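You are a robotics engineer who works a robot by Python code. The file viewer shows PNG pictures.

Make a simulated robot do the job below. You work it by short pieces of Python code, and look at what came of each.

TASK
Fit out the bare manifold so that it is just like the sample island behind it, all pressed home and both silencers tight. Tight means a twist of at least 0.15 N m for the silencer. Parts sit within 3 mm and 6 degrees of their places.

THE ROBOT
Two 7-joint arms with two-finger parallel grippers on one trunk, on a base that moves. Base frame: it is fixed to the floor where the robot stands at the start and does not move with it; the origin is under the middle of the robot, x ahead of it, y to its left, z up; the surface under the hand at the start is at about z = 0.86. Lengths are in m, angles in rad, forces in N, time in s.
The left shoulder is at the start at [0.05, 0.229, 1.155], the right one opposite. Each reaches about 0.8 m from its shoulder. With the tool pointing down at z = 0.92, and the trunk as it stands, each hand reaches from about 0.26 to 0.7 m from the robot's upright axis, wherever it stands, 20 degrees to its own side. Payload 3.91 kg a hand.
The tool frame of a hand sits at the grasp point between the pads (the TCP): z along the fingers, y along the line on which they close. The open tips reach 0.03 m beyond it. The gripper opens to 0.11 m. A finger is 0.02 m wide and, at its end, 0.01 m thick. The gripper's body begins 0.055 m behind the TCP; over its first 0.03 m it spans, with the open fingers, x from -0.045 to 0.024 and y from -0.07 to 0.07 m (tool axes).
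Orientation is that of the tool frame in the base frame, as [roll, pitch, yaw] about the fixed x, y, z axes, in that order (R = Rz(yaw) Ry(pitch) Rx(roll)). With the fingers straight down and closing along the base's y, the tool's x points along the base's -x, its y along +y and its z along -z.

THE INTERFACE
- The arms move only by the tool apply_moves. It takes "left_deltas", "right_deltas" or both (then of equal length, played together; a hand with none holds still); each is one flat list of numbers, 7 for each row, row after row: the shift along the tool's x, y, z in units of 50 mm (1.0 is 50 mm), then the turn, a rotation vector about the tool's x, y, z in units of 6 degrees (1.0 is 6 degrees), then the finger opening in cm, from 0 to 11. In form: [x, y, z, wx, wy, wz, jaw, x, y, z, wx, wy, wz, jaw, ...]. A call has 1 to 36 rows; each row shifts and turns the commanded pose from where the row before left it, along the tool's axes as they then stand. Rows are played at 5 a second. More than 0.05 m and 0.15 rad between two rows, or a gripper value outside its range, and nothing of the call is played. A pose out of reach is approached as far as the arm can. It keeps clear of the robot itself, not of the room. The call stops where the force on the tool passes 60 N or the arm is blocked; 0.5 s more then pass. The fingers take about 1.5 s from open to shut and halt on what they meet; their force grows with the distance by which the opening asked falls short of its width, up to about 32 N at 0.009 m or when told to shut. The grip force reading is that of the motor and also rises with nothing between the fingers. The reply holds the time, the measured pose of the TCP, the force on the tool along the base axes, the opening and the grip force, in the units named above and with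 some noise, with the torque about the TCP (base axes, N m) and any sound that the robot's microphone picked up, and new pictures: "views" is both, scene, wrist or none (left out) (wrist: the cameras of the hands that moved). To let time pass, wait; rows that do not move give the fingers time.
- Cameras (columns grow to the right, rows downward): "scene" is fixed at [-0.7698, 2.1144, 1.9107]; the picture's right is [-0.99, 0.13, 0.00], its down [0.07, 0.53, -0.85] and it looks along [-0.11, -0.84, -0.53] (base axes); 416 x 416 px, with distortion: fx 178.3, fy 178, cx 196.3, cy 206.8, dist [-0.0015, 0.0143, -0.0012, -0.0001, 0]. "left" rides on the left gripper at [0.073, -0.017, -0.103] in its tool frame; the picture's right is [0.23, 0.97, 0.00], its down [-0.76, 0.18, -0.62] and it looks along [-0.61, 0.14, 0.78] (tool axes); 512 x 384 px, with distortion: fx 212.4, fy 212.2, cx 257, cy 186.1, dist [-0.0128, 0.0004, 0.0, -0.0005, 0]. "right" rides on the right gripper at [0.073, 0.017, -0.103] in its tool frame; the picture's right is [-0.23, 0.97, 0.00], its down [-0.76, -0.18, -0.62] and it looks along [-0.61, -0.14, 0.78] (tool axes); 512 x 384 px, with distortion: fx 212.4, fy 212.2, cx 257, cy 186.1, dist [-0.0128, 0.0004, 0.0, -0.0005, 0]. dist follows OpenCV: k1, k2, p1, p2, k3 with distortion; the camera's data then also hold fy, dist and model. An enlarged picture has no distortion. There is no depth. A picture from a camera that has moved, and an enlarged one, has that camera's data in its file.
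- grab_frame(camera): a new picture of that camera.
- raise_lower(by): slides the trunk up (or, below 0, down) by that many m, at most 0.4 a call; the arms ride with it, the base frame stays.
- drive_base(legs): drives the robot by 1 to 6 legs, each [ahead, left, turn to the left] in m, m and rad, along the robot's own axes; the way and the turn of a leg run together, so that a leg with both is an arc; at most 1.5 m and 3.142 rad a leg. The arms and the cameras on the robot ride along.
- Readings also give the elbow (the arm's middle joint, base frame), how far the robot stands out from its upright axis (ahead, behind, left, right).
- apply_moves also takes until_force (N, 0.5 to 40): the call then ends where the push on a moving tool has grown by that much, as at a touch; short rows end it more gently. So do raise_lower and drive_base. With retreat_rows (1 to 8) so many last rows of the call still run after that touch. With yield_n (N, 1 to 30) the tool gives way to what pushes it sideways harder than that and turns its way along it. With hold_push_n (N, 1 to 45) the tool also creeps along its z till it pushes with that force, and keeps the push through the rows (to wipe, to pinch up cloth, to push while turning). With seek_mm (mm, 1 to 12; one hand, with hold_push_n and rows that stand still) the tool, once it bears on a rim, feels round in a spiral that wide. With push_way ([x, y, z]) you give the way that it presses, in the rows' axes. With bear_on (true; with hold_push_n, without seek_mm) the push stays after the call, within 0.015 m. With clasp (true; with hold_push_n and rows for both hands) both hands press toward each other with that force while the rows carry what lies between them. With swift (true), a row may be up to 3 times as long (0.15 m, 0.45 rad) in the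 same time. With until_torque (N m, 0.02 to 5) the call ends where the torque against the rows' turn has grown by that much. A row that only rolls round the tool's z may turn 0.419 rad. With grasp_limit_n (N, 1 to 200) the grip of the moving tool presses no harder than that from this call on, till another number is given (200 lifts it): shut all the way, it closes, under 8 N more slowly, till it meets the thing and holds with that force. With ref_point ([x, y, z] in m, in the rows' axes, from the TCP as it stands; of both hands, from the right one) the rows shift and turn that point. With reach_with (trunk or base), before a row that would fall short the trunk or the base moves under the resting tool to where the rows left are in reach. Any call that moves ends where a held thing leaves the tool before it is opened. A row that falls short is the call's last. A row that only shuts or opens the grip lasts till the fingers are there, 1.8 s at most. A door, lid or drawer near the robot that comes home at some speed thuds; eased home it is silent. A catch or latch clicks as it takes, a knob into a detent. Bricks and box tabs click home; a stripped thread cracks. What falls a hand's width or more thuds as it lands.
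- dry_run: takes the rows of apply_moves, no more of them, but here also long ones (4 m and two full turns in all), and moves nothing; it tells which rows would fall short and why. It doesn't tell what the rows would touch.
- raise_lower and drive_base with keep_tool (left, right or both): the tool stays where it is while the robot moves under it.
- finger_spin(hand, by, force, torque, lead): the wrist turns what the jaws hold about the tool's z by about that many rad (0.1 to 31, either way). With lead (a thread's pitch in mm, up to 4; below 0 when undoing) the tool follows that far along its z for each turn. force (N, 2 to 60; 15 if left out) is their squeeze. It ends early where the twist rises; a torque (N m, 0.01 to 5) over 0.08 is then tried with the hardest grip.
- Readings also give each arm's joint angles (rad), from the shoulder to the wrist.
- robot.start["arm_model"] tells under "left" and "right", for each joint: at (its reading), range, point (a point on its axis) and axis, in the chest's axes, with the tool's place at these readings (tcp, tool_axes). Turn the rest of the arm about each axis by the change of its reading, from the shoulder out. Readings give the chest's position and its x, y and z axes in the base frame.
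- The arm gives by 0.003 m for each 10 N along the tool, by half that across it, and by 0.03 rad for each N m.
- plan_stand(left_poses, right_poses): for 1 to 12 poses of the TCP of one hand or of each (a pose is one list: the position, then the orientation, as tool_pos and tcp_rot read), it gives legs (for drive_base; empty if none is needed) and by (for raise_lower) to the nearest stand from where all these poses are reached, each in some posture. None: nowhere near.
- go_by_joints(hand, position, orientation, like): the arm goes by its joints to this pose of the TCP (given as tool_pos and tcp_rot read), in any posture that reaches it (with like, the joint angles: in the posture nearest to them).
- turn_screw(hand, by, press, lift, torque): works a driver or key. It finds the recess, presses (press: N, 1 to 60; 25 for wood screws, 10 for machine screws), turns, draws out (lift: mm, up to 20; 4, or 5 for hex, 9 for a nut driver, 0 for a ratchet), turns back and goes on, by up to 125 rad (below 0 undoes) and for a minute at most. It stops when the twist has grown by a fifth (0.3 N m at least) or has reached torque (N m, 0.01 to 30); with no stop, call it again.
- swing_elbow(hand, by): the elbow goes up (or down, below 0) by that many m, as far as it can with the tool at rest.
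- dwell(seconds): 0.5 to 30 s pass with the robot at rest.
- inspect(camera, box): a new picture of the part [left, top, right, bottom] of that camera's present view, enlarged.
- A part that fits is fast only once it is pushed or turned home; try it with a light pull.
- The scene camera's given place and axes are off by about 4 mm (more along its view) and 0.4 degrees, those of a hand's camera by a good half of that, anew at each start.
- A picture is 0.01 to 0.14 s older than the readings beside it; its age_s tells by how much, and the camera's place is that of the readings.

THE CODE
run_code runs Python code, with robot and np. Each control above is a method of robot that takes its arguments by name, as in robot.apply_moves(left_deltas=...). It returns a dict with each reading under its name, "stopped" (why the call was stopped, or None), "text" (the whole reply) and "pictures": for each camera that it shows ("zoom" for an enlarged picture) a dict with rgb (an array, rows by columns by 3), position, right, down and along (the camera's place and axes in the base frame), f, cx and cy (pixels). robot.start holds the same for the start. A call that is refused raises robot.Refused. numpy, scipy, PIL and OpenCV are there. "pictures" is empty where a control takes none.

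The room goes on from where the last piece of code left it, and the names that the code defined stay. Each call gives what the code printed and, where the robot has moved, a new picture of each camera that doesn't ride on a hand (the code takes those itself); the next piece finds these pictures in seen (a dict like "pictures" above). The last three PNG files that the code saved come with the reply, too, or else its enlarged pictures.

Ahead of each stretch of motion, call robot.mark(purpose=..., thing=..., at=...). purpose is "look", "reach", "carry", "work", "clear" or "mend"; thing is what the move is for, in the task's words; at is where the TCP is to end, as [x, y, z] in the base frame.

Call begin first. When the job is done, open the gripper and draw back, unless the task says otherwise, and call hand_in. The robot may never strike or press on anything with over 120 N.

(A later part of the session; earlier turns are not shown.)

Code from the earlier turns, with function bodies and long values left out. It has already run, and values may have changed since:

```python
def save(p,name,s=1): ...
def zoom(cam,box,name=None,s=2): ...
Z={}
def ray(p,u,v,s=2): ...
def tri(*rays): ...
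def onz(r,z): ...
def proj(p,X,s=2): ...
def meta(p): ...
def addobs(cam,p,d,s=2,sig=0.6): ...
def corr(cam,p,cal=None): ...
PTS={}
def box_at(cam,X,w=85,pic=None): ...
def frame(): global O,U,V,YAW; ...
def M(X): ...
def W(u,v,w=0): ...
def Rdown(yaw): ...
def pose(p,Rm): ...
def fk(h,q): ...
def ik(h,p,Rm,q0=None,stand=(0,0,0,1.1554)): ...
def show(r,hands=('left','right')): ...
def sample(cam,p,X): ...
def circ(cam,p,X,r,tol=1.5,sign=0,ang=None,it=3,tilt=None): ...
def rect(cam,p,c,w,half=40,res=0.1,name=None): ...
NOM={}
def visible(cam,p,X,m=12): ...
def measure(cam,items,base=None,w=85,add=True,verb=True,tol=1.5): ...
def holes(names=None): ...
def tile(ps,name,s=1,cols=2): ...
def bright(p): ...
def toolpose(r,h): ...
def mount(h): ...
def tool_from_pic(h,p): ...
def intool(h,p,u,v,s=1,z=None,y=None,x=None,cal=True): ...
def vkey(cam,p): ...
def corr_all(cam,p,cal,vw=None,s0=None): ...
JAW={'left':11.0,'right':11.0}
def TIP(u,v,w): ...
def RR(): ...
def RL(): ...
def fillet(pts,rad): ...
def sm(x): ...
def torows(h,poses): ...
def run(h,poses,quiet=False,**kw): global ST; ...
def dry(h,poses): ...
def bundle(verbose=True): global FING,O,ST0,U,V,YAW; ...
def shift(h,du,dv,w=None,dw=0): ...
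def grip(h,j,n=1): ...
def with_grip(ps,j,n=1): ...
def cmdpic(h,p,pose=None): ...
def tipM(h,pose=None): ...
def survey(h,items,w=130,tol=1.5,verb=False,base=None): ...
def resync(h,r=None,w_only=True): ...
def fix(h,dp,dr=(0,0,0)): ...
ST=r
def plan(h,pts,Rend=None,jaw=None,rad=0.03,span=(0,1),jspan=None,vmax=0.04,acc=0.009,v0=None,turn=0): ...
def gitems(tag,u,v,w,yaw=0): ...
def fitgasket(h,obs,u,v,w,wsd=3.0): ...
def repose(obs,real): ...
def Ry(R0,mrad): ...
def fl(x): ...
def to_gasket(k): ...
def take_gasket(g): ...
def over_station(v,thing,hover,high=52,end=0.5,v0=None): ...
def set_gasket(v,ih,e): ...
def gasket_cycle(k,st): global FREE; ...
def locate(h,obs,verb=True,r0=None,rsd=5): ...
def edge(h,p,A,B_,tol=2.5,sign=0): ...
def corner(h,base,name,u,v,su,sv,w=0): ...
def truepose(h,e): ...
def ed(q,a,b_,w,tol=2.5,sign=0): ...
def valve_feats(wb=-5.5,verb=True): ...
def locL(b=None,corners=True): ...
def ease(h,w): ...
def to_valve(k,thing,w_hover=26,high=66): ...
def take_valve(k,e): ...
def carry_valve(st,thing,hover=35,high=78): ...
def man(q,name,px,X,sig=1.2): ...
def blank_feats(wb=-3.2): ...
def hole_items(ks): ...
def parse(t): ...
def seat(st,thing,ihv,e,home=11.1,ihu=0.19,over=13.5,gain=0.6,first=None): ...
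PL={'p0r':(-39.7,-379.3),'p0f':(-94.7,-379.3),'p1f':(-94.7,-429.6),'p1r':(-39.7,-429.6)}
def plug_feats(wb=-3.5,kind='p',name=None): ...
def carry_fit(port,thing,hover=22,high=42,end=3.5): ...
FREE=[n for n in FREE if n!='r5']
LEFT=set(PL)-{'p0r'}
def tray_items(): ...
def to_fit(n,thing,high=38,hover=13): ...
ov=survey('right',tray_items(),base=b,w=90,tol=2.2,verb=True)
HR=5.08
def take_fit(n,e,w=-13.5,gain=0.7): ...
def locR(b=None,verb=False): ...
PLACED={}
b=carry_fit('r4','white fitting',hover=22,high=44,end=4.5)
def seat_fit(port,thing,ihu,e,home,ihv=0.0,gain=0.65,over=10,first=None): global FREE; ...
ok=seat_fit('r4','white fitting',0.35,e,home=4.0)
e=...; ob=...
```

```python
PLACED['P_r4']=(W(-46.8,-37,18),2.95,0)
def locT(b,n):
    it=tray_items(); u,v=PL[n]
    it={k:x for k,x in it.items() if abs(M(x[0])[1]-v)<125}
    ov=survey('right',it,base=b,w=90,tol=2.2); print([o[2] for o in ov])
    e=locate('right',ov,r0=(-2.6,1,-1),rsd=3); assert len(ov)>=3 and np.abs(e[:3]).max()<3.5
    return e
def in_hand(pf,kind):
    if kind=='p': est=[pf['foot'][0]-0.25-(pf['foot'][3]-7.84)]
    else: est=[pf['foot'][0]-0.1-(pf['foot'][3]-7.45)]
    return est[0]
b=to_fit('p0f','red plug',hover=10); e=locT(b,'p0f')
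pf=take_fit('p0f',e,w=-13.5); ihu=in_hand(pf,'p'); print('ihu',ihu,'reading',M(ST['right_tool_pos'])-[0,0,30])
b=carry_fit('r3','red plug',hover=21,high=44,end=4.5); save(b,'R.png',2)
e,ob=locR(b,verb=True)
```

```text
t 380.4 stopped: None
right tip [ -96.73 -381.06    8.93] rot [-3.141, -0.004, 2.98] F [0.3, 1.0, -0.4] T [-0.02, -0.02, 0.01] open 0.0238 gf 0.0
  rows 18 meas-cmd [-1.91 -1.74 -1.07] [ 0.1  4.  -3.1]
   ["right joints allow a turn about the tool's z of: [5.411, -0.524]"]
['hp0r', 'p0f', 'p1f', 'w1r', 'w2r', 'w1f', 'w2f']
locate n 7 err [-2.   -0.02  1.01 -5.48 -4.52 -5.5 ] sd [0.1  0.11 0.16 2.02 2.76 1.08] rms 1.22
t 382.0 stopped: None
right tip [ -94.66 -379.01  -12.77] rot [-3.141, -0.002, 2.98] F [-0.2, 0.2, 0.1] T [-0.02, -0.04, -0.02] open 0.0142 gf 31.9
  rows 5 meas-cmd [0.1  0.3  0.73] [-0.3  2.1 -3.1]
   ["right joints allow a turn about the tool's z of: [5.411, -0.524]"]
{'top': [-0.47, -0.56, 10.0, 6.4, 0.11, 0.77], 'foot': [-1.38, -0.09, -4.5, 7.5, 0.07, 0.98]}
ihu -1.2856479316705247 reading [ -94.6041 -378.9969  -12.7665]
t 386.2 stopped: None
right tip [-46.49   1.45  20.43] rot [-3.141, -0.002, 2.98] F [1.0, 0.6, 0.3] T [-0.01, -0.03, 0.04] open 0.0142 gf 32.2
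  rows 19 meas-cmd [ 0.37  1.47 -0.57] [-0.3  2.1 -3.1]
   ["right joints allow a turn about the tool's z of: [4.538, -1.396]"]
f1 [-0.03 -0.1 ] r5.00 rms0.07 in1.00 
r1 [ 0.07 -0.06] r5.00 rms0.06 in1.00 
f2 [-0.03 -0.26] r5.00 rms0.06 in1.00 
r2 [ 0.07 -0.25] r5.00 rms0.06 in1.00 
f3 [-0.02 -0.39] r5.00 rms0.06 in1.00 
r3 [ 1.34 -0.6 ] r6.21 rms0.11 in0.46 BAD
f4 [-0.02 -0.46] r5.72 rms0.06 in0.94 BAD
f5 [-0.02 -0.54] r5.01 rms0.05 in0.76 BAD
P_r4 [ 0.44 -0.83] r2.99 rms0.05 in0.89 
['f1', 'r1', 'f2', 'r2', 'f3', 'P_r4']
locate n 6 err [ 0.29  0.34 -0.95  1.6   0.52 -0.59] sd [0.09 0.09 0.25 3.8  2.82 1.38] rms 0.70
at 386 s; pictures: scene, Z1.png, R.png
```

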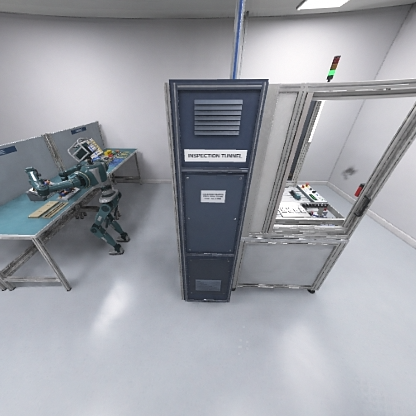

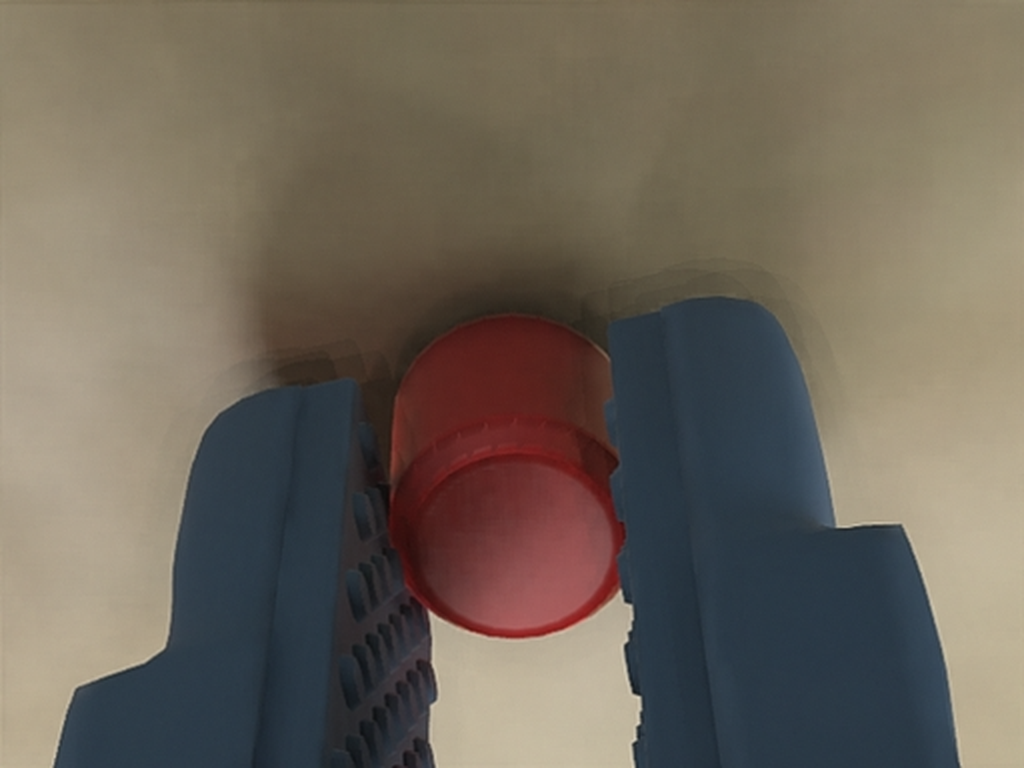

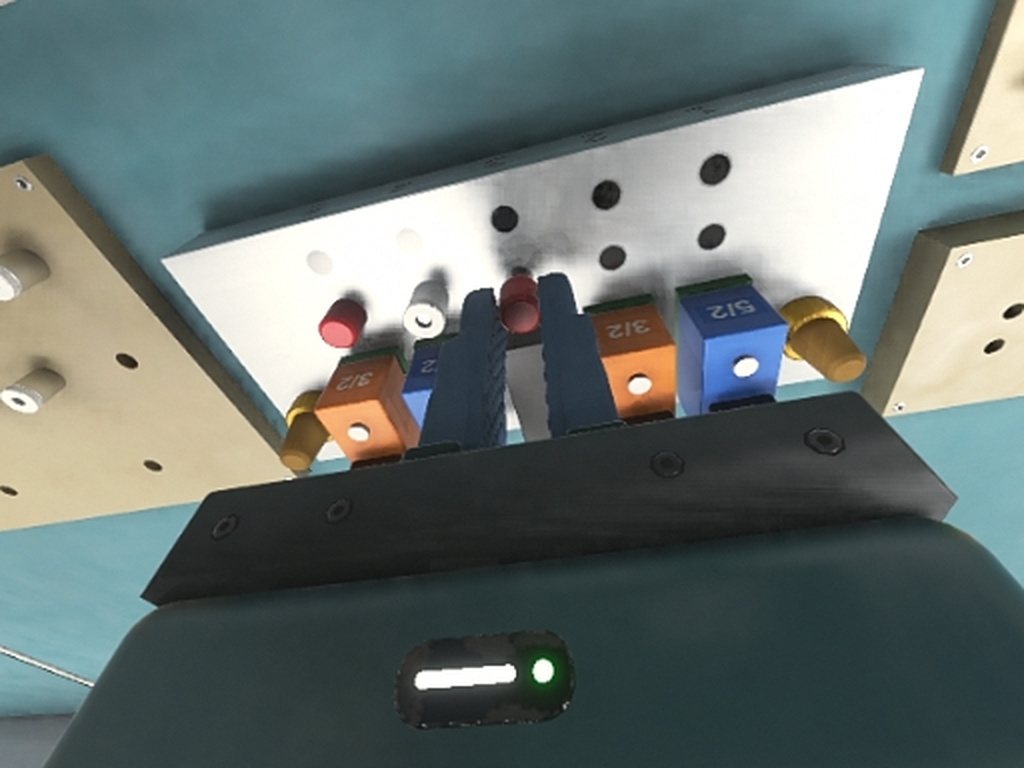

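```python
PLACED['P_r4']=(W(-46.8,-37,18.8),2.95,0)
e=locate('right',[o for o in ob if o[2][0]!='P'],r0=(-2.6,1,-1),rsd=3)
ok=seat_fit('r3','red plug',-0.8,e,home=5.2,over=9.5); print('snap',ok)
if ok:
    e,ob=locR(); print('tip',tipM('right')+e[:3]); pf=plug_feats(wb=-4.5,kind='p',name='Z1.png')
```

```text
locate n 5 err [ 0.19  0.37 -0.48 -2.56  0.92 -1.01] sd [0.11 0.07 0.25 2.65 2.76 1.25] rms 0.09
t 387.2 stopped: None
right tip [-45.97   0.3   12.63] rot [3.136, -0.002, 2.981] F [0.1, 0.9, 3.5] T [0.05, 0.01, 0.0] open 0.0142 gf 31.8
  rows 3 meas-cmd [0.08 0.13 2.43] [ 5.8  1.1 -2.2]
   ["right joints allow a turn about the tool's z of: [4.712, -1.396]"]
t 388.3 stopped: None
right tip [-45.7   -1.1    4.63] rot [3.136, 0.003, 2.981] F [-4.3, -0.2, 19.4] T [0.0, 0.13, 0.02] open 0.0142 gf 32.4
  rows 4 meas-cmd [ 0.21 -1.26  8.93] [ 5.  -3.9 -2.1]
   ["right joints allow a turn about the tool's z of: [4.712, -1.396]", 'heard: snap']
t 388.9 stopped: None
right tip [-45.73  -1.07   4.63] rot [-3.141, 0.0, 2.985] F [-2.3, 2.1, -1.9] T [0.07, 0.04, -0.03] open 0.0142 gf 31.7
  rows 2 meas-cmd [ 0.27 -1.05 -0.27] [-0.6  0.1  1.9]
   ["right joints allow a turn about the tool's z of: [4.712, -1.396]"]
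snap True
['f1', 'r1', 'f2', 'r2', 'f3', 'f5', 'P_r4']
locate n 7 err [ 0.48 -0.06  0.25 -1.61  0.79  1.59] sd [0.04 0.04 0.09 1.49 2.6  0.74] rms 0.27
tip [-45.5232  -0.0636   5.1512]
{'top': [0.1, -0.16, 10.0, 6.19, 0.11, 0.78], 'foot': [-0.92, 0.05, -4.5, 7.88, 0.04, 0.97]}
at 389 s; pictures: scene, Z1.png
```

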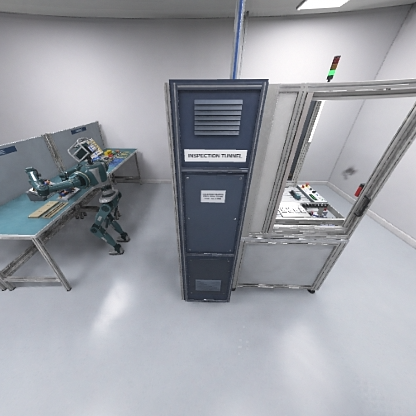

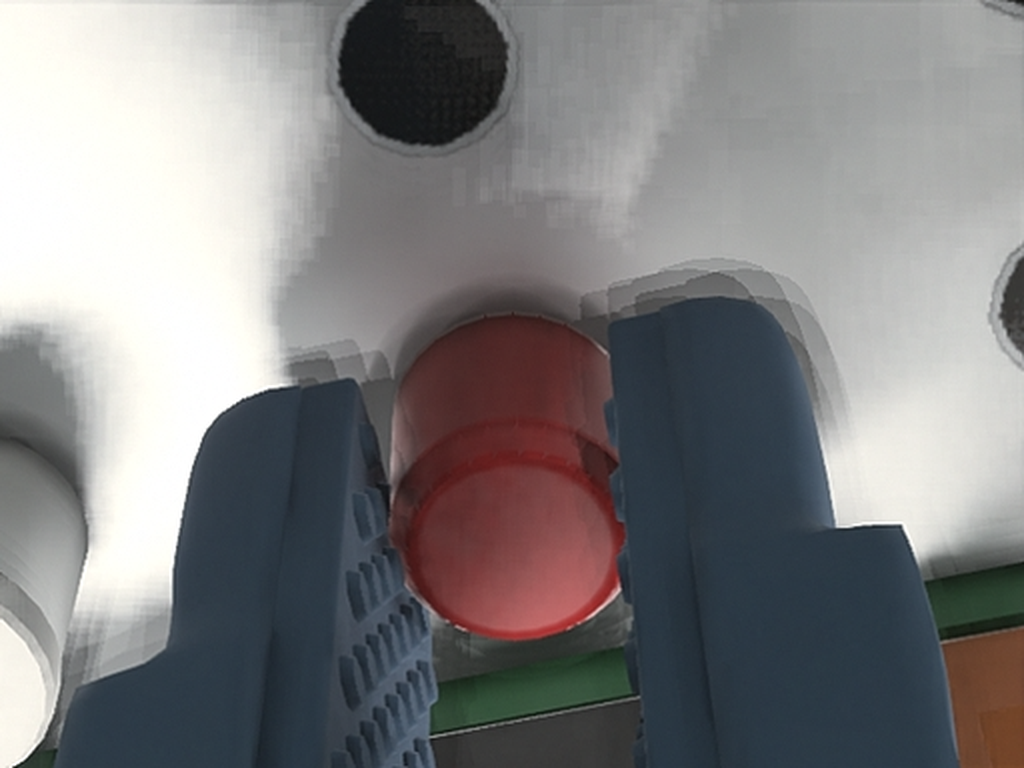

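```python
def tray_items():
    it={}
    for n,(u,v) in PL.items():
        if n in LEFT: it[n]=(W(u,v,0.3),2.95,0) if n[0]=='w' else (W(u,v,-3.0),6.0,-1)
        else: it['h'+n]=(W(u,v,-18.4),HR,1)
    it.update({'hs0':(W(34.6,-259.3,-18.4),5.32,1),'hs1':(W(34.6,-378.8,-18.4),5.32,1)})
    return it
def pick(n,thing,w):
    b=to_fit(n,thing,hover=11 if n[0]=='w' else 9); e=locT(b,n)
    pf=take_fit(n,e,w=w)
    pic=robot.grab_frame(camera='right')['pictures']['right']
    zs=[w+0.3*e[2],tipM('right',toolpose(ST,'right'))[2]+0.3,tipM('right',tool_from_pic('right',pic))[2]+0.3]
    z=float(np.mean(zs)); near=pf['foot'][0]-pf['foot'][3]+0.47*(z-w)
    ihu=near+(7.5 if n[0]=='p' else 7.35)
    top=pf['top'][0]+0.6*(z-w)-(0.75 if n[0]=='p' else 0.5)
    print('tip z',np.round(zs,1),'ihu foot %.2f top %.2f'%(ihu,top))
    if pf['foot'][5]<0.75: ihu=top
    assert abs(ihu)<2.5
    return ihu,z+18
def place(port,thing,ihu,home):
    b=carry_fit(port,thing,hover=home+16.5,high=home+40,end=home)
    e,ob=locR(b); assert len(ob)>=3 and np.abs(e[:3]).max()<3.5
    ok=seat_fit(port,thing,ihu,e,home=home,over=9.5); print('snap',ok)
    if ok and 'white' in thing: PLACED['P_'+port]=(W(*NOM[port][:2],18.8),2.95,0)
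    e,ob=locR(); print('tip',tipM('right')+e[:3]); zoom('right',[195,90,325,188],'Z1.png')
    return ok,e
ihu,home=pick('w0f','white fitting',-11)
ok,e=place('r2','white fitting',ihu,home)
```

```text
t 392.5 stopped: None
right tip [ -95.28 -210.4    10.13] rot [-3.141, -0.002, 2.985] F [0.3, -0.5, 0.2] T [0.06, -0.05, 0.0] open 0.0241 gf 0.0
  rows 15 meas-cmd [-0.37 -0.72 -0.87] [-0.3  2.1  1.9]
   ["right joints allow a turn about the tool's z of: [4.887, -1.047]"]
['hw0r', 'w2r', 'w0f', 'w1f', 'w2f']
locate n 5 err [ 0.68  0.91 -1.15 -2.51  3.06  2.01] sd [0.14 0.08 0.23 2.28 3.17 1.62] rms 1.12
t 394.3 stopped: None
right tip [ -95.68 -211.07  -12.57] rot [-3.141, -0.002, 2.985] F [-1.4, 0.6, 0.8] T [0.0, 0.02, 0.02] open 0.0143 gf 31.9
  rows 5 meas-cmd [-0.77 -1.39 -1.57] [-0.3  2.1  1.9]
   ["right joints allow a turn about the tool's z of: [4.887, -1.047]"]
{'top': [0.11, 0.08, 11.0, 3.29, 0.07, 0.79], 'foot': [-0.5, 0.18, -7.0, 7.44, 0.02, 1.0]}
tip z [-11.3 -12.3 -10.9] ihu foot -0.83 top -0.69
t 397.9 stopped: None
right tip [-46.34  34.48  23.23] rot [-3.141, 0.0, 2.985] F [-0.5, -0.9, -0.2] T [-0.02, 0.0, -0.01] open 0.0143 gf 31.9
  rows 16 meas-cmd [ 0.46 -2.5   0.23] [-0.6  0.1  1.9]
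   ["right joints allow a turn about the tool's z of: [4.538, -1.396]"]
['f1', 'r1', 'f2', 'f5']
locate n 4 err [ 0.36 -1.44  0.89 -2.44  0.74  1.69] sd [0.1  0.08 0.21 2.08 2.91 0.94] rms 0.35
t 399.1 stopped: None
right tip [-46.73  36.19   9.33] rot [3.141, -0.004, 2.984] F [-1.1, 0.3, 0.8] T [-0.02, 0.08, 0.06] open 0.0143 gf 31.7
  rows 4 meas-cmd [-0.64 -0.82 -2.17] [1.2 3.9 0.9]
   ["right joints allow a turn about the tool's z of: [4.538, -1.396]"]
t 400.3 stopped: None
right tip [-46.4   35.78   4.13] rot [3.139, 0.001, 2.985] F [-3.9, -3.0, 16.7] T [-0.08, 0.04, 0.0] open 0.0144 gf 32.2
  rows 4 meas-cmd [-0.46 -1.3   7.13] [ 2.4 -1.4  1.9]
   ["right joints allow a turn about the tool's z of: [4.712, -1.396]", 'heard: snap']
t 401.0 stopped: None
right tip [-46.68  35.9    4.43] rot [3.137, -0.001, 2.985] F [-1.6, 2.8, -2.9] T [0.04, 0.01, 0.06] open 0.0143 gf 31.9
  rows 2 meas-cmd [-0.68 -1.23 -1.77] [4.7 0.3 1.9]
   ["right joints allow a turn about the tool's z of: [4.712, -1.396]"]
snap True
['f1', 'r1', 'f2', 'f5', 'P_r4']
locate n 5 err [-0.08 -0.05 -1.19  0.35  0.11  2.72] sd [0.07 0.04 0.15 2.   2.86 0.93] rms 0.48
tip [-46.0491  36.9453   5.0183]
at 401 s; pictures: scene, Z1.png
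```

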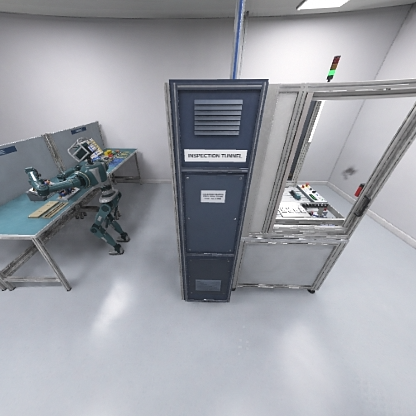

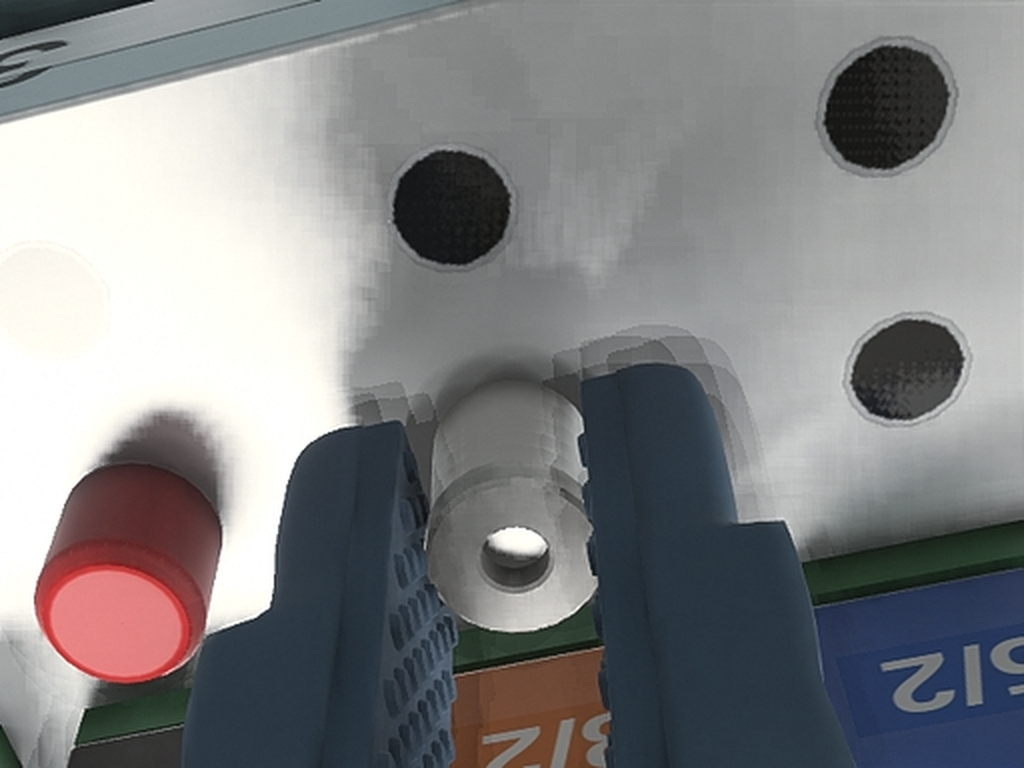

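```python
def locR(b=None,verb=False):
    if b is None: b=robot.grab_frame(camera='right')['pictures']['right']
    it=holes(FREE); it.update(PLACED)
    ob=survey('right',it,base=b,tol=2.2,verb=verb)
    ob+=corner('right',b,'c1f',-86.5,134.8,1,-1)+corner('right',b,'c5f',-86.5,-134.8,1,1)
    print([o[2] for o in ob]); return locate('right',ob,r0=(-2,1,1),rsd=3),ob
ihu,home=pick('w1r','white fitting',-11)
ok,e=place('r1','white fitting',ihu,home)
```

```text
t 405.1 stopped: None
right tip [ -39.33 -260.56   11.43] rot [-3.136, 0.0, 2.984] F [-1.2, 0.1, -0.5] T [0.01, 0.03, 0.01] open 0.0237 gf 0.0
  rows 17 meas-cmd [ 0.48 -1.1   0.43] [-5.5  0.9  0.9]
   ["right joints allow a turn about the tool's z of: [5.061, -0.873]"]
['hp0r', 'hp0f', 'hw0r', 'w1r', 'w2r', 'hw0f', 'w1f', 'w2f', 'hs0', 'hs1']
locate n 10 err [  0.69   0.    -0.3  -10.44   0.87   2.1 ] sd [0.05 0.06 0.11 1.18 1.28 0.49] rms 1.61
t 406.7 stopped: None
right tip [ -39.92 -261.46  -10.57] rot [-3.136, -0.001, 2.984] F [0.1, -0.1, -0.7] T [0.02, 0.0, 0.02] open 0.0147 gf 32.0
  rows 5 meas-cmd [-0.09 -2.    0.43] [-5.4  1.9  0.9]
   ["right joints allow a turn about the tool's z of: [5.061, -0.873]"]
{'top': [-0.37, 0.18, 11.0, 3.25, 0.07, 0.76], 'foot': [-0.95, 0.28, -7.0, 7.39, 0.02, 0.92]}
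tip z [-11.1 -10.3 -10.4] ihu foot -0.80 top -0.63
t 410.7 stopped: None
right tip [-48.39  73.6   24.93] rot [-3.136, -0.001, 2.984] F [0.9, 0.9, -0.6] T [-0.02, -0.01, 0.01] open 0.0147 gf 31.8
  rows 18 meas-cmd [-1.56 -0.23  1.03] [-5.4  1.9  0.9]
   ["right joints allow a turn about the tool's z of: [4.538, -1.396]"]
c1f [1.45 0.82 0.  ]
['f1', 'f4', 'f5', 'P_r4', 'c1f']
locate n 5 err [-1.46 -0.58  0.54 -6.84  0.88  1.98] sd [0.12 0.09 0.26 2.1  2.58 0.92] rms 0.56
t 411.9 stopped: None
right tip [-46.55  72.73  11.13] rot [-3.137, -0.005, 2.985] F [-1.9, 0.3, 0.1] T [0.0, 0.07, 0.01] open 0.0147 gf 31.9
  rows 4 meas-cmd [-0.4  -1.13 -1.27] [-3.8  5.7  1.9]
   ["right joints allow a turn about the tool's z of: [4.712, -1.396]"]
t 413.0 stopped: None
right tip [-45.99  73.93   4.23] rot [-3.141, -0.001, 2.986] F [-2.0, -0.5, 16.7] T [0.02, 0.06, 0.0] open 0.015 gf 32.6
  rows 4 meas-cmd [ 0.04 -0.05  6.33] [-0.4  1.1  2.9]
   ["right joints allow a turn about the tool's z of: [4.712, -1.396]", 'heard: snap']
t 413.6 stopped: None
right tip [-46.29  73.83   4.43] rot [-3.139, -0.001, 2.984] F [-1.2, -0.4, -1.7] T [0.07, -0.03, 0.03] open 0.0145 gf 32.0
  rows 2 meas-cmd [-0.26 -0.1  -2.67] [-2.4  1.4  0.9]
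   ["right joints allow a turn about the tool's z of: [4.712, -1.396]"]
snap True
c1f [0.46 0.82 0.  ]
['f1', 'f4', 'f5', 'P_r4', 'c1f']
locate n 5 err [ 0.01 -0.09 -1.43 -4.84  0.18  2.74] sd [0.1  0.07 0.21 1.68 2.54 0.83] rms 0.48
tip [-45.9942  73.9064   5.6736]
at 414 s; pictures: scene, Z1.png
```

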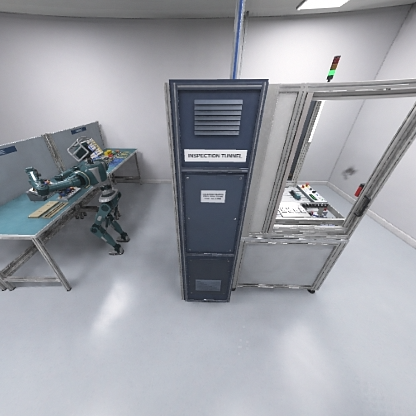

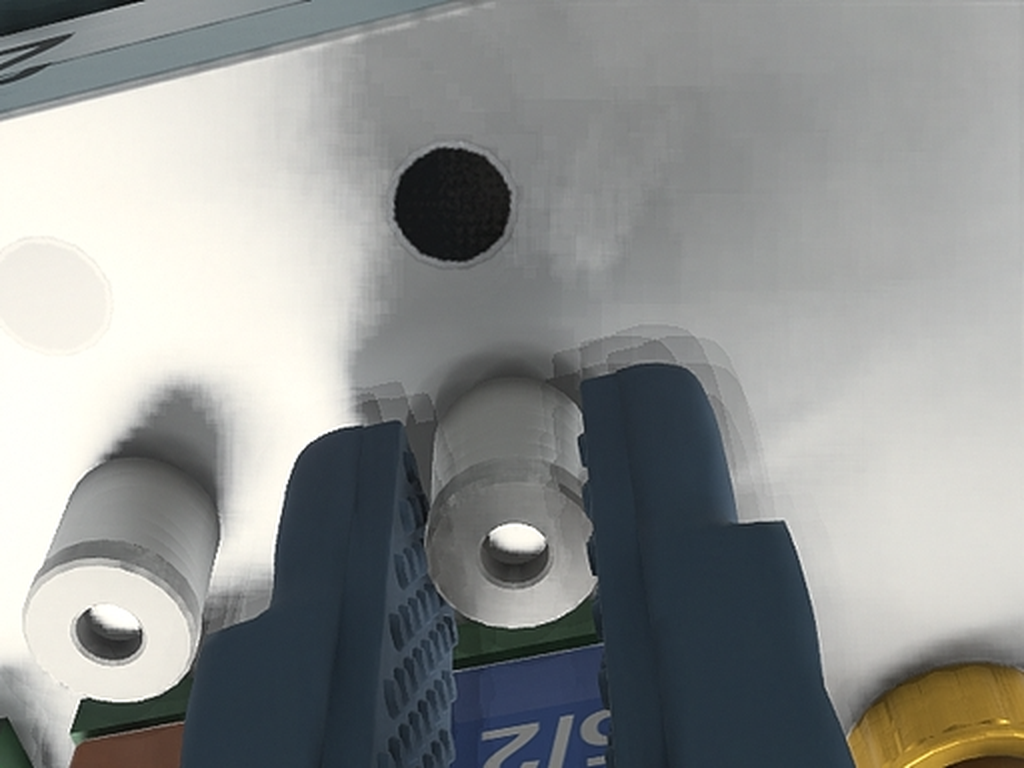

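```python
ihu,home=pick('w1f','white fitting',-11)
ok,e=place('f5','white fitting',ihu,home)
```

```text
t 417.9 stopped: None
right tip [ -95.31 -261.8    11.13] rot [-3.139, -0.003, 2.986] F [-0.7, 0.1, 0.4] T [0.01, 0.0, 0.02] open 0.0235 gf 0.0
  rows 18 meas-cmd [-0.34 -2.31  0.13] [-2.1  3.4  2.9]
   ["right joints allow a turn about the tool's z of: [4.887, -0.873]"]
['hp0r', 'hp0f', 'hw0r', 'hw1r', 'hw0f', 'w1f', 'w2f']
locate n 7 err [ 0.76 -0.49  0.16 -7.85  0.75  2.04] sd [0.09 0.07 0.15 1.25 2.02 0.75] rms 1.05
t 419.5 stopped: None
right tip [ -95.38 -260.09  -11.37] rot [-3.139, -0.003, 2.986] F [0.5, -0.3, 0.2] T [-0.01, -0.01, -0.03] open 0.0148 gf 32.3
  rows 5 meas-cmd [-0.41 -0.6  -0.37] [-2.1  3.4  2.9]
   ["right joints allow a turn about the tool's z of: [5.061, -0.873]"]
{'top': [1.14, -0.01, 11.0, 3.31, 0.08, 0.74], 'foot': [0.5, 0.0, -7.0, 7.52, 0.02, 1.0]}
tip z [-11.  -11.1 -11.3] ihu foot 0.27 top 0.57
t 422.7 stopped: None
right tip [-70.18 -74.9   22.93] rot [-3.139, -0.003, 2.984] F [0.0, 0.1, -1.1] T [0.0, 0.02, 0.0] open 0.0148 gf 32.4
  rows 14 meas-cmd [ 0.71 -0.82 -0.45] [-2.1  3.4  0.9]
   ["right joints allow a turn about the tool's z of: [4.538, -1.396]"]
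c5f [-0.57  1.15  0.  ]
['f1', 'f2', 'f3', 'f4', 'P_r4', 'P_r2', 'P_r1', 'c5f']
locate n 8 err [ 0.53 -0.82 -0.07 -7.06  0.51  2.4 ] sd [0.14 0.06 0.23 1.47 2.22 0.91] rms 0.49
t 424.0 stopped: None
right tip [-72.24 -73.4   11.73] rot [-3.139, -0.003, 2.986] F [0.4, 0.3, 0.1] T [0.01, 0.02, 0.01] open 0.0148 gf 32.1
  rows 4 meas-cmd [-1.08  0.67 -0.15] [-2.1  3.4  2.9]
   ["right joints allow a turn about the tool's z of: [4.538, -1.396]"]
t 425.2 stopped: None
right tip [-71.77 -73.86   4.33] rot [-3.136, 0.004, 2.986] F [-1.2, -3.8, 15.6] T [-0.09, 0.01, -0.02] open 0.0149 gf 32.0
  rows 4 meas-cmd [-0.82  0.31  6.95] [-6.1 -3.1  2.8]
   ["right joints allow a turn about the tool's z of: [4.712, -1.396]", 'heard: snap']
t 425.9 stopped: None
right tip [-71.69 -74.02   4.63] rot [-3.136, -0.001, 2.987] F [0.5, -2.0, -5.1] T [-0.03, -0.09, 0.0] open 0.0148 gf 32.5
  rows 2 meas-cmd [-0.59  0.15 -1.95] [-5.4  1.9  3.9]
   ["right joints allow a turn about the tool's z of: [4.538, -1.396]"]
snap True
c5f [ 0.61 -0.42  0.  ]
['f2', 'f3', 'f4', 'P_r4', 'c5f']
locate n 5 err [-0.11 -0.13 -1.65 -9.03  0.62  1.69] sd [0.13 0.06 0.2  1.92 3.   1.31] rms 0.68
tip [-71.1806 -74.1274   4.9341]
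at 426 s; pictures: scene, Z1.png
```

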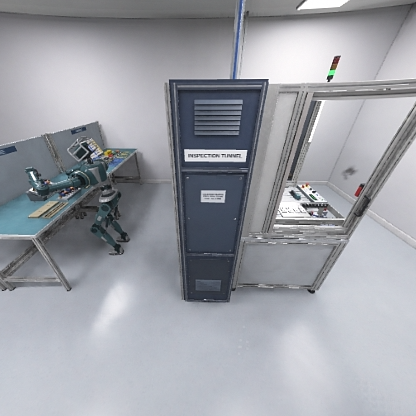

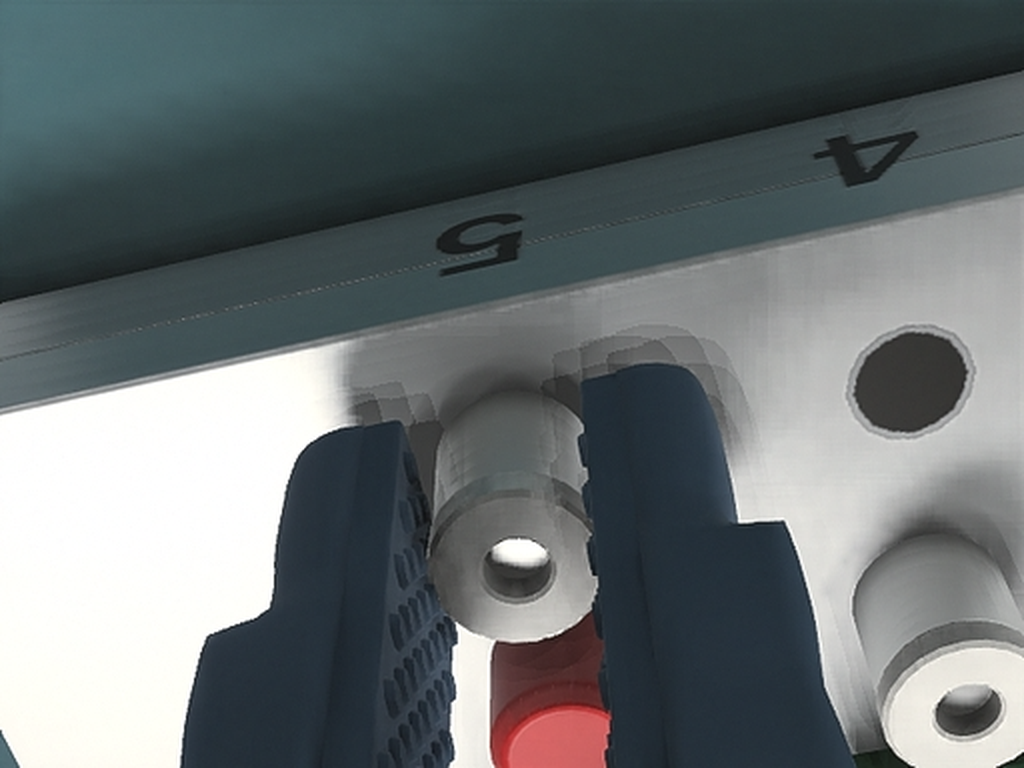

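```python
def locR(b=None,verb=False):
    if b is None: b=robot.grab_frame(camera='right')['pictures']['right']
    it=holes(FREE); it.update(PLACED)
    ob=survey('right',it,base=b,tol=2.2,verb=verb)
    ob+=corner('right',b,'c1f',-86.5,134.8,1,-1)+corner('right',b,'c5f',-86.5,-134.8,1,1)
    print([o[2] for o in ob]); return locate('right',ob,r0=(-5,1,2),rsd=3),ob
ihu,home=pick('w2f','white fitting',-11)
ok,e=place('f4','white fitting',ihu,home)
```

```text
t 430.0 stopped: None
right tip [ -97.53 -308.98   10.43] rot [-3.138, -0.001, 2.987] F [0.3, 0.2, -0.3] T [-0.01, -0.03, 0.01] open 0.0234 gf 0.1
  rows 15 meas-cmd [-2.53  0.24 -0.57] [-3.4  1.5  3.9]
   ["right joints allow a turn about the tool's z of: [5.061, -0.698]"]
['hp0f', 'p1r', 'hw0r', 'hw1r', 'hw0f', 'hw1f']
locate n 6 err [-1.51  1.38 -0.37 -6.56  0.79  2.19] sd [0.09 0.13 0.14 1.74 2.33 0.94] rms 1.26
t 431.6 stopped: None
right tip [ -94.98 -310.4    -9.87] rot [-3.138, -0.001, 2.987] F [0.3, -0.5, 0.5] T [0.0, -0.01, 0.0] open 0.0148 gf 32.0
  rows 5 meas-cmd [ 0.03 -1.17  1.13] [-3.4  1.5  3.9]
   ["right joints allow a turn about the tool's z of: [5.061, -0.698]"]
{'top': [0.45, 0.12, 11.0, 3.27, 0.09, 0.83], 'foot': [-0.18, 0.16, -7.0, 7.44, 0.03, 0.88]}
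tip z [-11.1  -9.6 -10. ] ihu foot 0.10 top 0.42
t 435.2 stopped: None
right tip [-69.77 -36.39  22.73] rot [-3.138, 0.0, 2.986] F [0.1, 0.3, -0.2] T [0.01, -0.01, 0.02] open 0.0148 gf 32.4
  rows 16 meas-cmd [ 1.03  0.71 -1.55] [-3.5  0.6  2.9]
   ["right joints allow a turn about the tool's z of: [4.538, -1.396]"]
c5f [-0.58  0.08  0.  ]
['f1', 'f2', 'f3', 'P_r4', 'P_r2', 'P_r1', 'P_f5', 'c5f']
locate n 8 err [ 0.78 -0.07 -0.96 -7.35  1.44  1.96] sd [0.09 0.06 0.13 1.53 2.38 0.95] rms 0.38
t 436.2 stopped: None
right tip [-71.26 -36.53  12.03] rot [-3.138, 0.0, 2.987] F [0.1, 1.0, 0.0] T [-0.04, 0.01, 0.02] open 0.0148 gf 31.2
  rows 3 meas-cmd [-0.37  0.58 -0.75] [-3.5  0.6  3.9]
   ["right joints allow a turn about the tool's z of: [4.538, -1.396]"]
t 437.4 stopped: None
right tip [-71.74 -36.82   4.83] rot [-3.138, 0.003, 2.986] F [-2.6, -3.3, 16.9] T [-0.07, 0.05, 0.01] open 0.0149 gf 31.5
  rows 4 meas-cmd [-0.93  0.28  6.55] [-4.  -2.4  2.8]
   ["right joints allow a turn about the tool's z of: [4.538, -1.396]", 'heard: snap']
t 438.1 stopped: None
right tip [-71.66 -37.05   5.13] rot [-3.136, -0.002, 2.985] F [-0.1, -2.9, -4.0] T [0.01, -0.1, 0.02] open 0.0148 gf 32.2
  rows 2 meas-cmd [-0.7   0.12 -2.35] [-5.2  2.9  1.9]
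   ["right joints allow a turn about the tool's z of: [4.538, -1.396]"]
snap True
c5f bad
['f1', 'f2', 'f3', 'P_r2', 'P_f5']
locate n 5 err [ 0.06 -0.09 -1.65 -6.97  1.3   3.24] sd [0.1  0.05 0.15 1.81 2.61 1.24] rms 0.30
tip [-70.8415 -37.0928   5.8351]
at 438 s; pictures: scene, Z1.png
```

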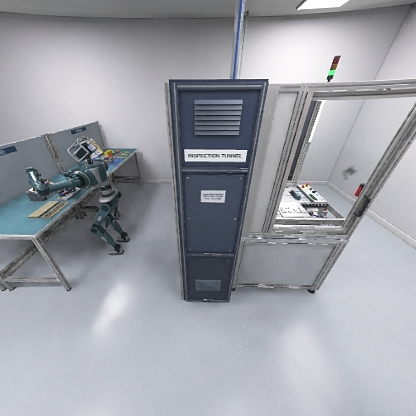

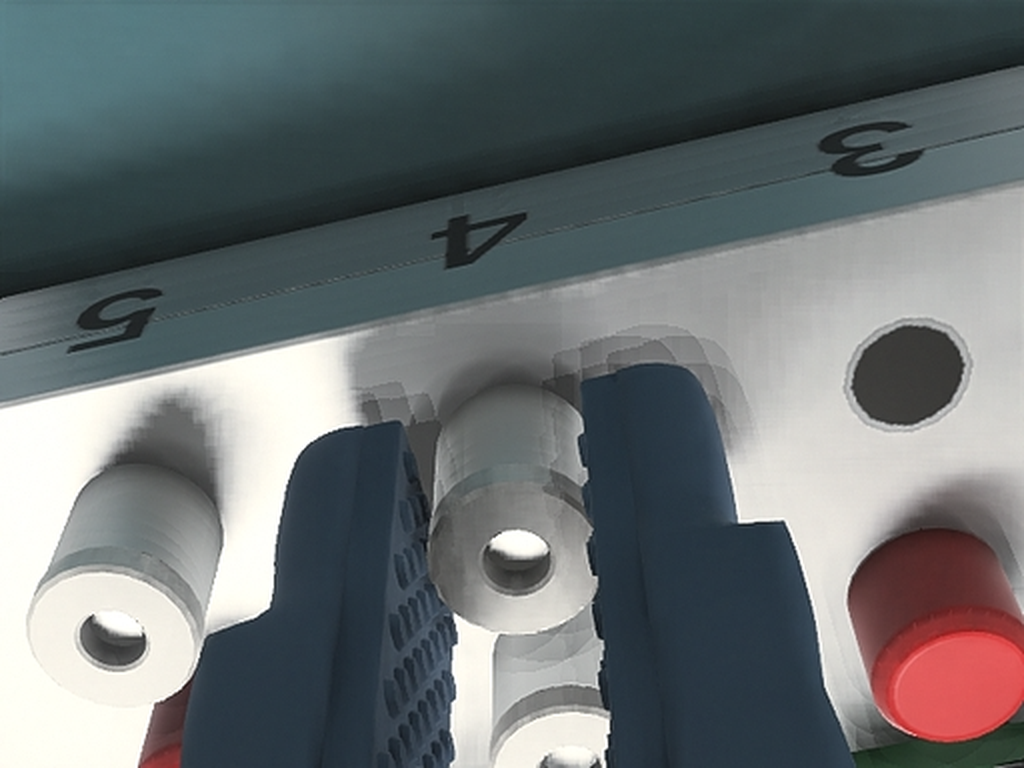

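```python
ihu,home=pick('p1f','red plug',-13.5)
ok,e=place('f3','red plug',ihu,home)
```

```text
t 443.0 stopped: None
right tip [ -94.88 -430.38    9.83] rot [-3.138, -0.002, 2.987] F [-0.4, 0.1, -0.1] T [-0.05, 0.0, -0.02] open 0.0235 gf 0.0
  rows 19 meas-cmd [-0.12 -0.67  0.83] [-3.2  2.5  3.9]
   ["right joints allow a turn about the tool's z of: [5.585, -0.349]"]
['hp0r', 'hp0f', 'p1f', 'p1r', 'w2r', 'hw2f']
locate n 6 err [-0.3   0.19  1.64 -2.79  0.26  2.97] sd [0.17 0.09 0.31 2.4  1.99 1.32] rms 0.95
t 444.9 stopped: None
right tip [ -95.01 -428.88  -13.27] rot [-3.138, -0.002, 2.987] F [0.0, -0.4, 0.7] T [-0.01, 0.0, 0.0] open 0.0145 gf 32.4
  rows 5 meas-cmd [-0.25  0.82  0.23] [-3.2  2.5  3.9]
   ["right joints allow a turn about the tool's z of: [5.585, -0.349]"]
{'top': [0.09, -0.42, 10.0, 6.33, 0.12, 0.75], 'foot': [-0.92, -0.06, -4.5, 7.52, 0.06, 0.97]}
tip z [-13.  -13.  -12.2] ihu foot -0.57 top -0.19
t 449.3 stopped: None
right tip [-71.55  -1.15  21.23] rot [3.139, -0.001, 2.986] F [-0.3, 0.3, -0.3] T [-0.01, -0.01, 0.0] open 0.0145 gf 32.1
  rows 20 meas-cmd [-0.72 -1.22 -0.55] [2.7 0.6 2.9]
   ["right joints allow a turn about the tool's z of: [4.538, -1.396]"]
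c1f [-0.29  0.15  0.  ]
c5f [-1.12  2.3   0.  ]
['f1', 'f2', 'P_r2', 'P_r1', 'P_f4', 'c1f', 'c5f']
locate n 7 err [ 0.01 -0.92  1.07 -1.4   0.9   2.54] sd [0.08 0.06 0.12 1.41 2.54 1.02] rms 0.60
t 450.5 stopped: None
right tip [-70.4    0.16  10.83] rot [3.139, -0.003, 2.986] F [-2.6, 0.8, 5.7] T [-0.06, 0.1, -0.01] open 0.0145 gf 31.8
  rows 4 meas-cmd [-0.08  0.08  0.55] [3.  2.6 2.8]
   ["right joints allow a turn about the tool's z of: [4.538, -1.396]"]
t 451.7 stopped: None
right tip [-69.7   -0.96   3.63] rot [3.139, 0.001, 2.986] F [-2.7, -3.0, 18.8] T [-0.06, 0.08, -0.02] open 0.0146 gf 32.3
  rows 4 meas-cmd [ 0.5  -1.04  7.85] [ 2.4 -1.4  2.9]
   ["right joints allow a turn about the tool's z of: [4.538, -1.396]", 'heard: snap']
t 452.3 stopped: None
right tip [-69.68  -0.99   3.63] rot [3.141, -0.005, 2.984] F [-2.4, 0.2, -2.4] T [0.01, 0.03, 0.01] open 0.0145 gf 32.4
  rows 2 meas-cmd [ 0.7  -1.01 -1.35] [1.4 4.8 0.9]
   ["right joints allow a turn about the tool's z of: [4.538, -1.396]"]
snap True
c1f [0.97 2.1  0.  ]
c5f [-0.18 -1.76  0.  ]
['f1', 'f2', 'P_r2', 'P_f5', 'P_f4', 'c1f', 'c5f']
locate n 7 err [ 0.17 -0.01 -2.23 -2.5   1.26  3.31] sd [0.05 0.04 0.07 1.03 2.62 0.87] rms 0.73
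tip [-70.0592  -0.0106   2.7546]
at 452 s; pictures: scene, Z1.png
```

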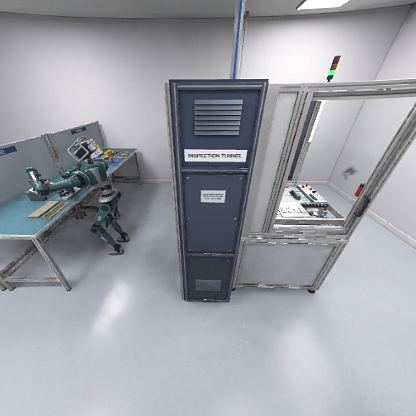

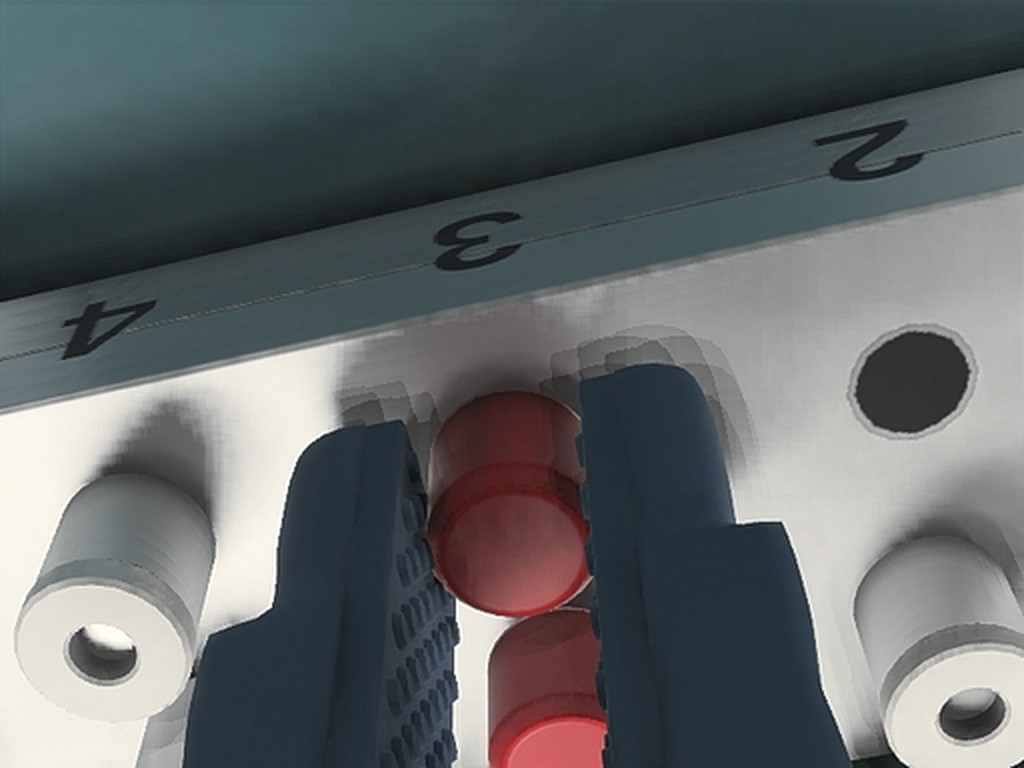

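```python
ihu,home=pick('p1r','red plug',-13.5)
ok,e=place('f2','red plug',ihu,home)
```

```text
t 456.9 stopped: None
right tip [ -39.78 -429.47    7.03] rot [-3.139, 0.003, 2.987] F [0.0, -0.3, -0.1] T [-0.03, -0.03, -0.01] open 0.024 gf 0.0
  rows 20 meas-cmd [-0.17  0.21 -1.97] [-3.  -2.6  3.8]
   ["right joints allow a turn about the tool's z of: [5.585, -0.349]"]
['hp0r', 'hp0f', 'hp1f', 'p1r', 'w2r', 'hs1']
locate n 6 err [ 1.25  0.38 -1.46  5.41  2.89  5.19] sd [0.1  0.1  0.45 4.31 2.95 0.98] rms 1.58
t 458.5 stopped: None
right tip [ -41.33 -431.14  -14.07] rot [-3.139, 0.003, 2.987] F [0.1, -0.6, -0.5] T [0.01, 0.02, 0.0] open 0.0139 gf 32.3
  rows 5 meas-cmd [-1.72 -1.46 -0.57] [-3.  -2.6  3.8]
   ["right joints allow a turn about the tool's z of: [5.585, -0.349]"]
{'top': [1.33, -0.1, 10.0, 6.11, 0.11, 0.75], 'foot': [0.79, 0.08, -4.5, 7.82, 0.02, 1.0]}
tip z [-13.9 -13.8 -12.9] ihu foot 0.46 top 0.56
t 463.1 stopped: None
right tip [-72.44  36.72  19.53] rot [-3.139, 0.003, 2.985] F [-0.3, 0.8, -0.1] T [0.0, 0.0, 0.03] open 0.0139 gf 31.5
  rows 21 meas-cmd [-1.73 -0.21 -1.44] [-3.  -2.6  1.8]
   ["right joints allow a turn about the tool's z of: [4.538, -1.396]"]
c1f [1.13 1.14 0.  ]
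c5f [0.03 2.25 0.  ]
['f1', 'P_r4', 'P_r1', 'P_f5', 'c1f', 'c5f']
locate n 6 err [-1.18 -1.13  0.35 -2.8  -0.62  2.26] sd [0.1  0.08 0.13 1.68 3.14 1.19] rms 0.67
t 464.3 stopped: None
right tip [-72.25  36.54   9.43] rot [-3.139, 0.005, 2.987] F [-0.1, -0.8, 5.4] T [-0.04, 0.01, -0.02] open 0.0139 gf 32.5
  rows 4 meas-cmd [-1.15 -0.39 -0.04] [-3.3 -4.5  3.8]
   ["right joints allow a turn about the tool's z of: [4.538, -1.396]"]
t 465.6 stopped: None
right tip [-71.73  35.99   1.93] rot [3.141, 0.009, 2.987] F [-0.9, -1.7, 19.3] T [-0.07, 0.01, -0.03] open 0.0139 gf 32.2
  rows 4 meas-cmd [-0.74 -1.03  6.96] [-0.8 -9.   3.9]
   ["right joints allow a turn about the tool's z of: [4.538, -1.396]", 'heard: snap']
t 466.3 stopped: None
right tip [-71.6   36.05   1.63] rot [-3.14, 0.007, 2.985] F [-0.5, -2.3, -0.2] T [-0.03, -0.02, -0.03] open 0.0139 gf 31.8
  rows 2 meas-cmd [-0.56 -0.9  -2.54] [-2.7 -6.7  1.8]
   ["right joints allow a turn about the tool's z of: [4.538, -1.396]"]
snap True
c1f [1.09 1.25 0.  ]
c5f [-0.32 -0.87  0.  ]
['f1', 'P_r4', 'P_r1', 'P_f5', 'P_f4', 'c1f', 'c5f']
locate n 7 err [-0.24 -0.02 -1.56 -4.21 -1.91  2.79] sd [0.07 0.05 0.09 1.22 3.39 0.99] rms 0.69
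tip [-71.495   36.976    2.6166]
at 466 s; pictures: scene, Z1.png
```

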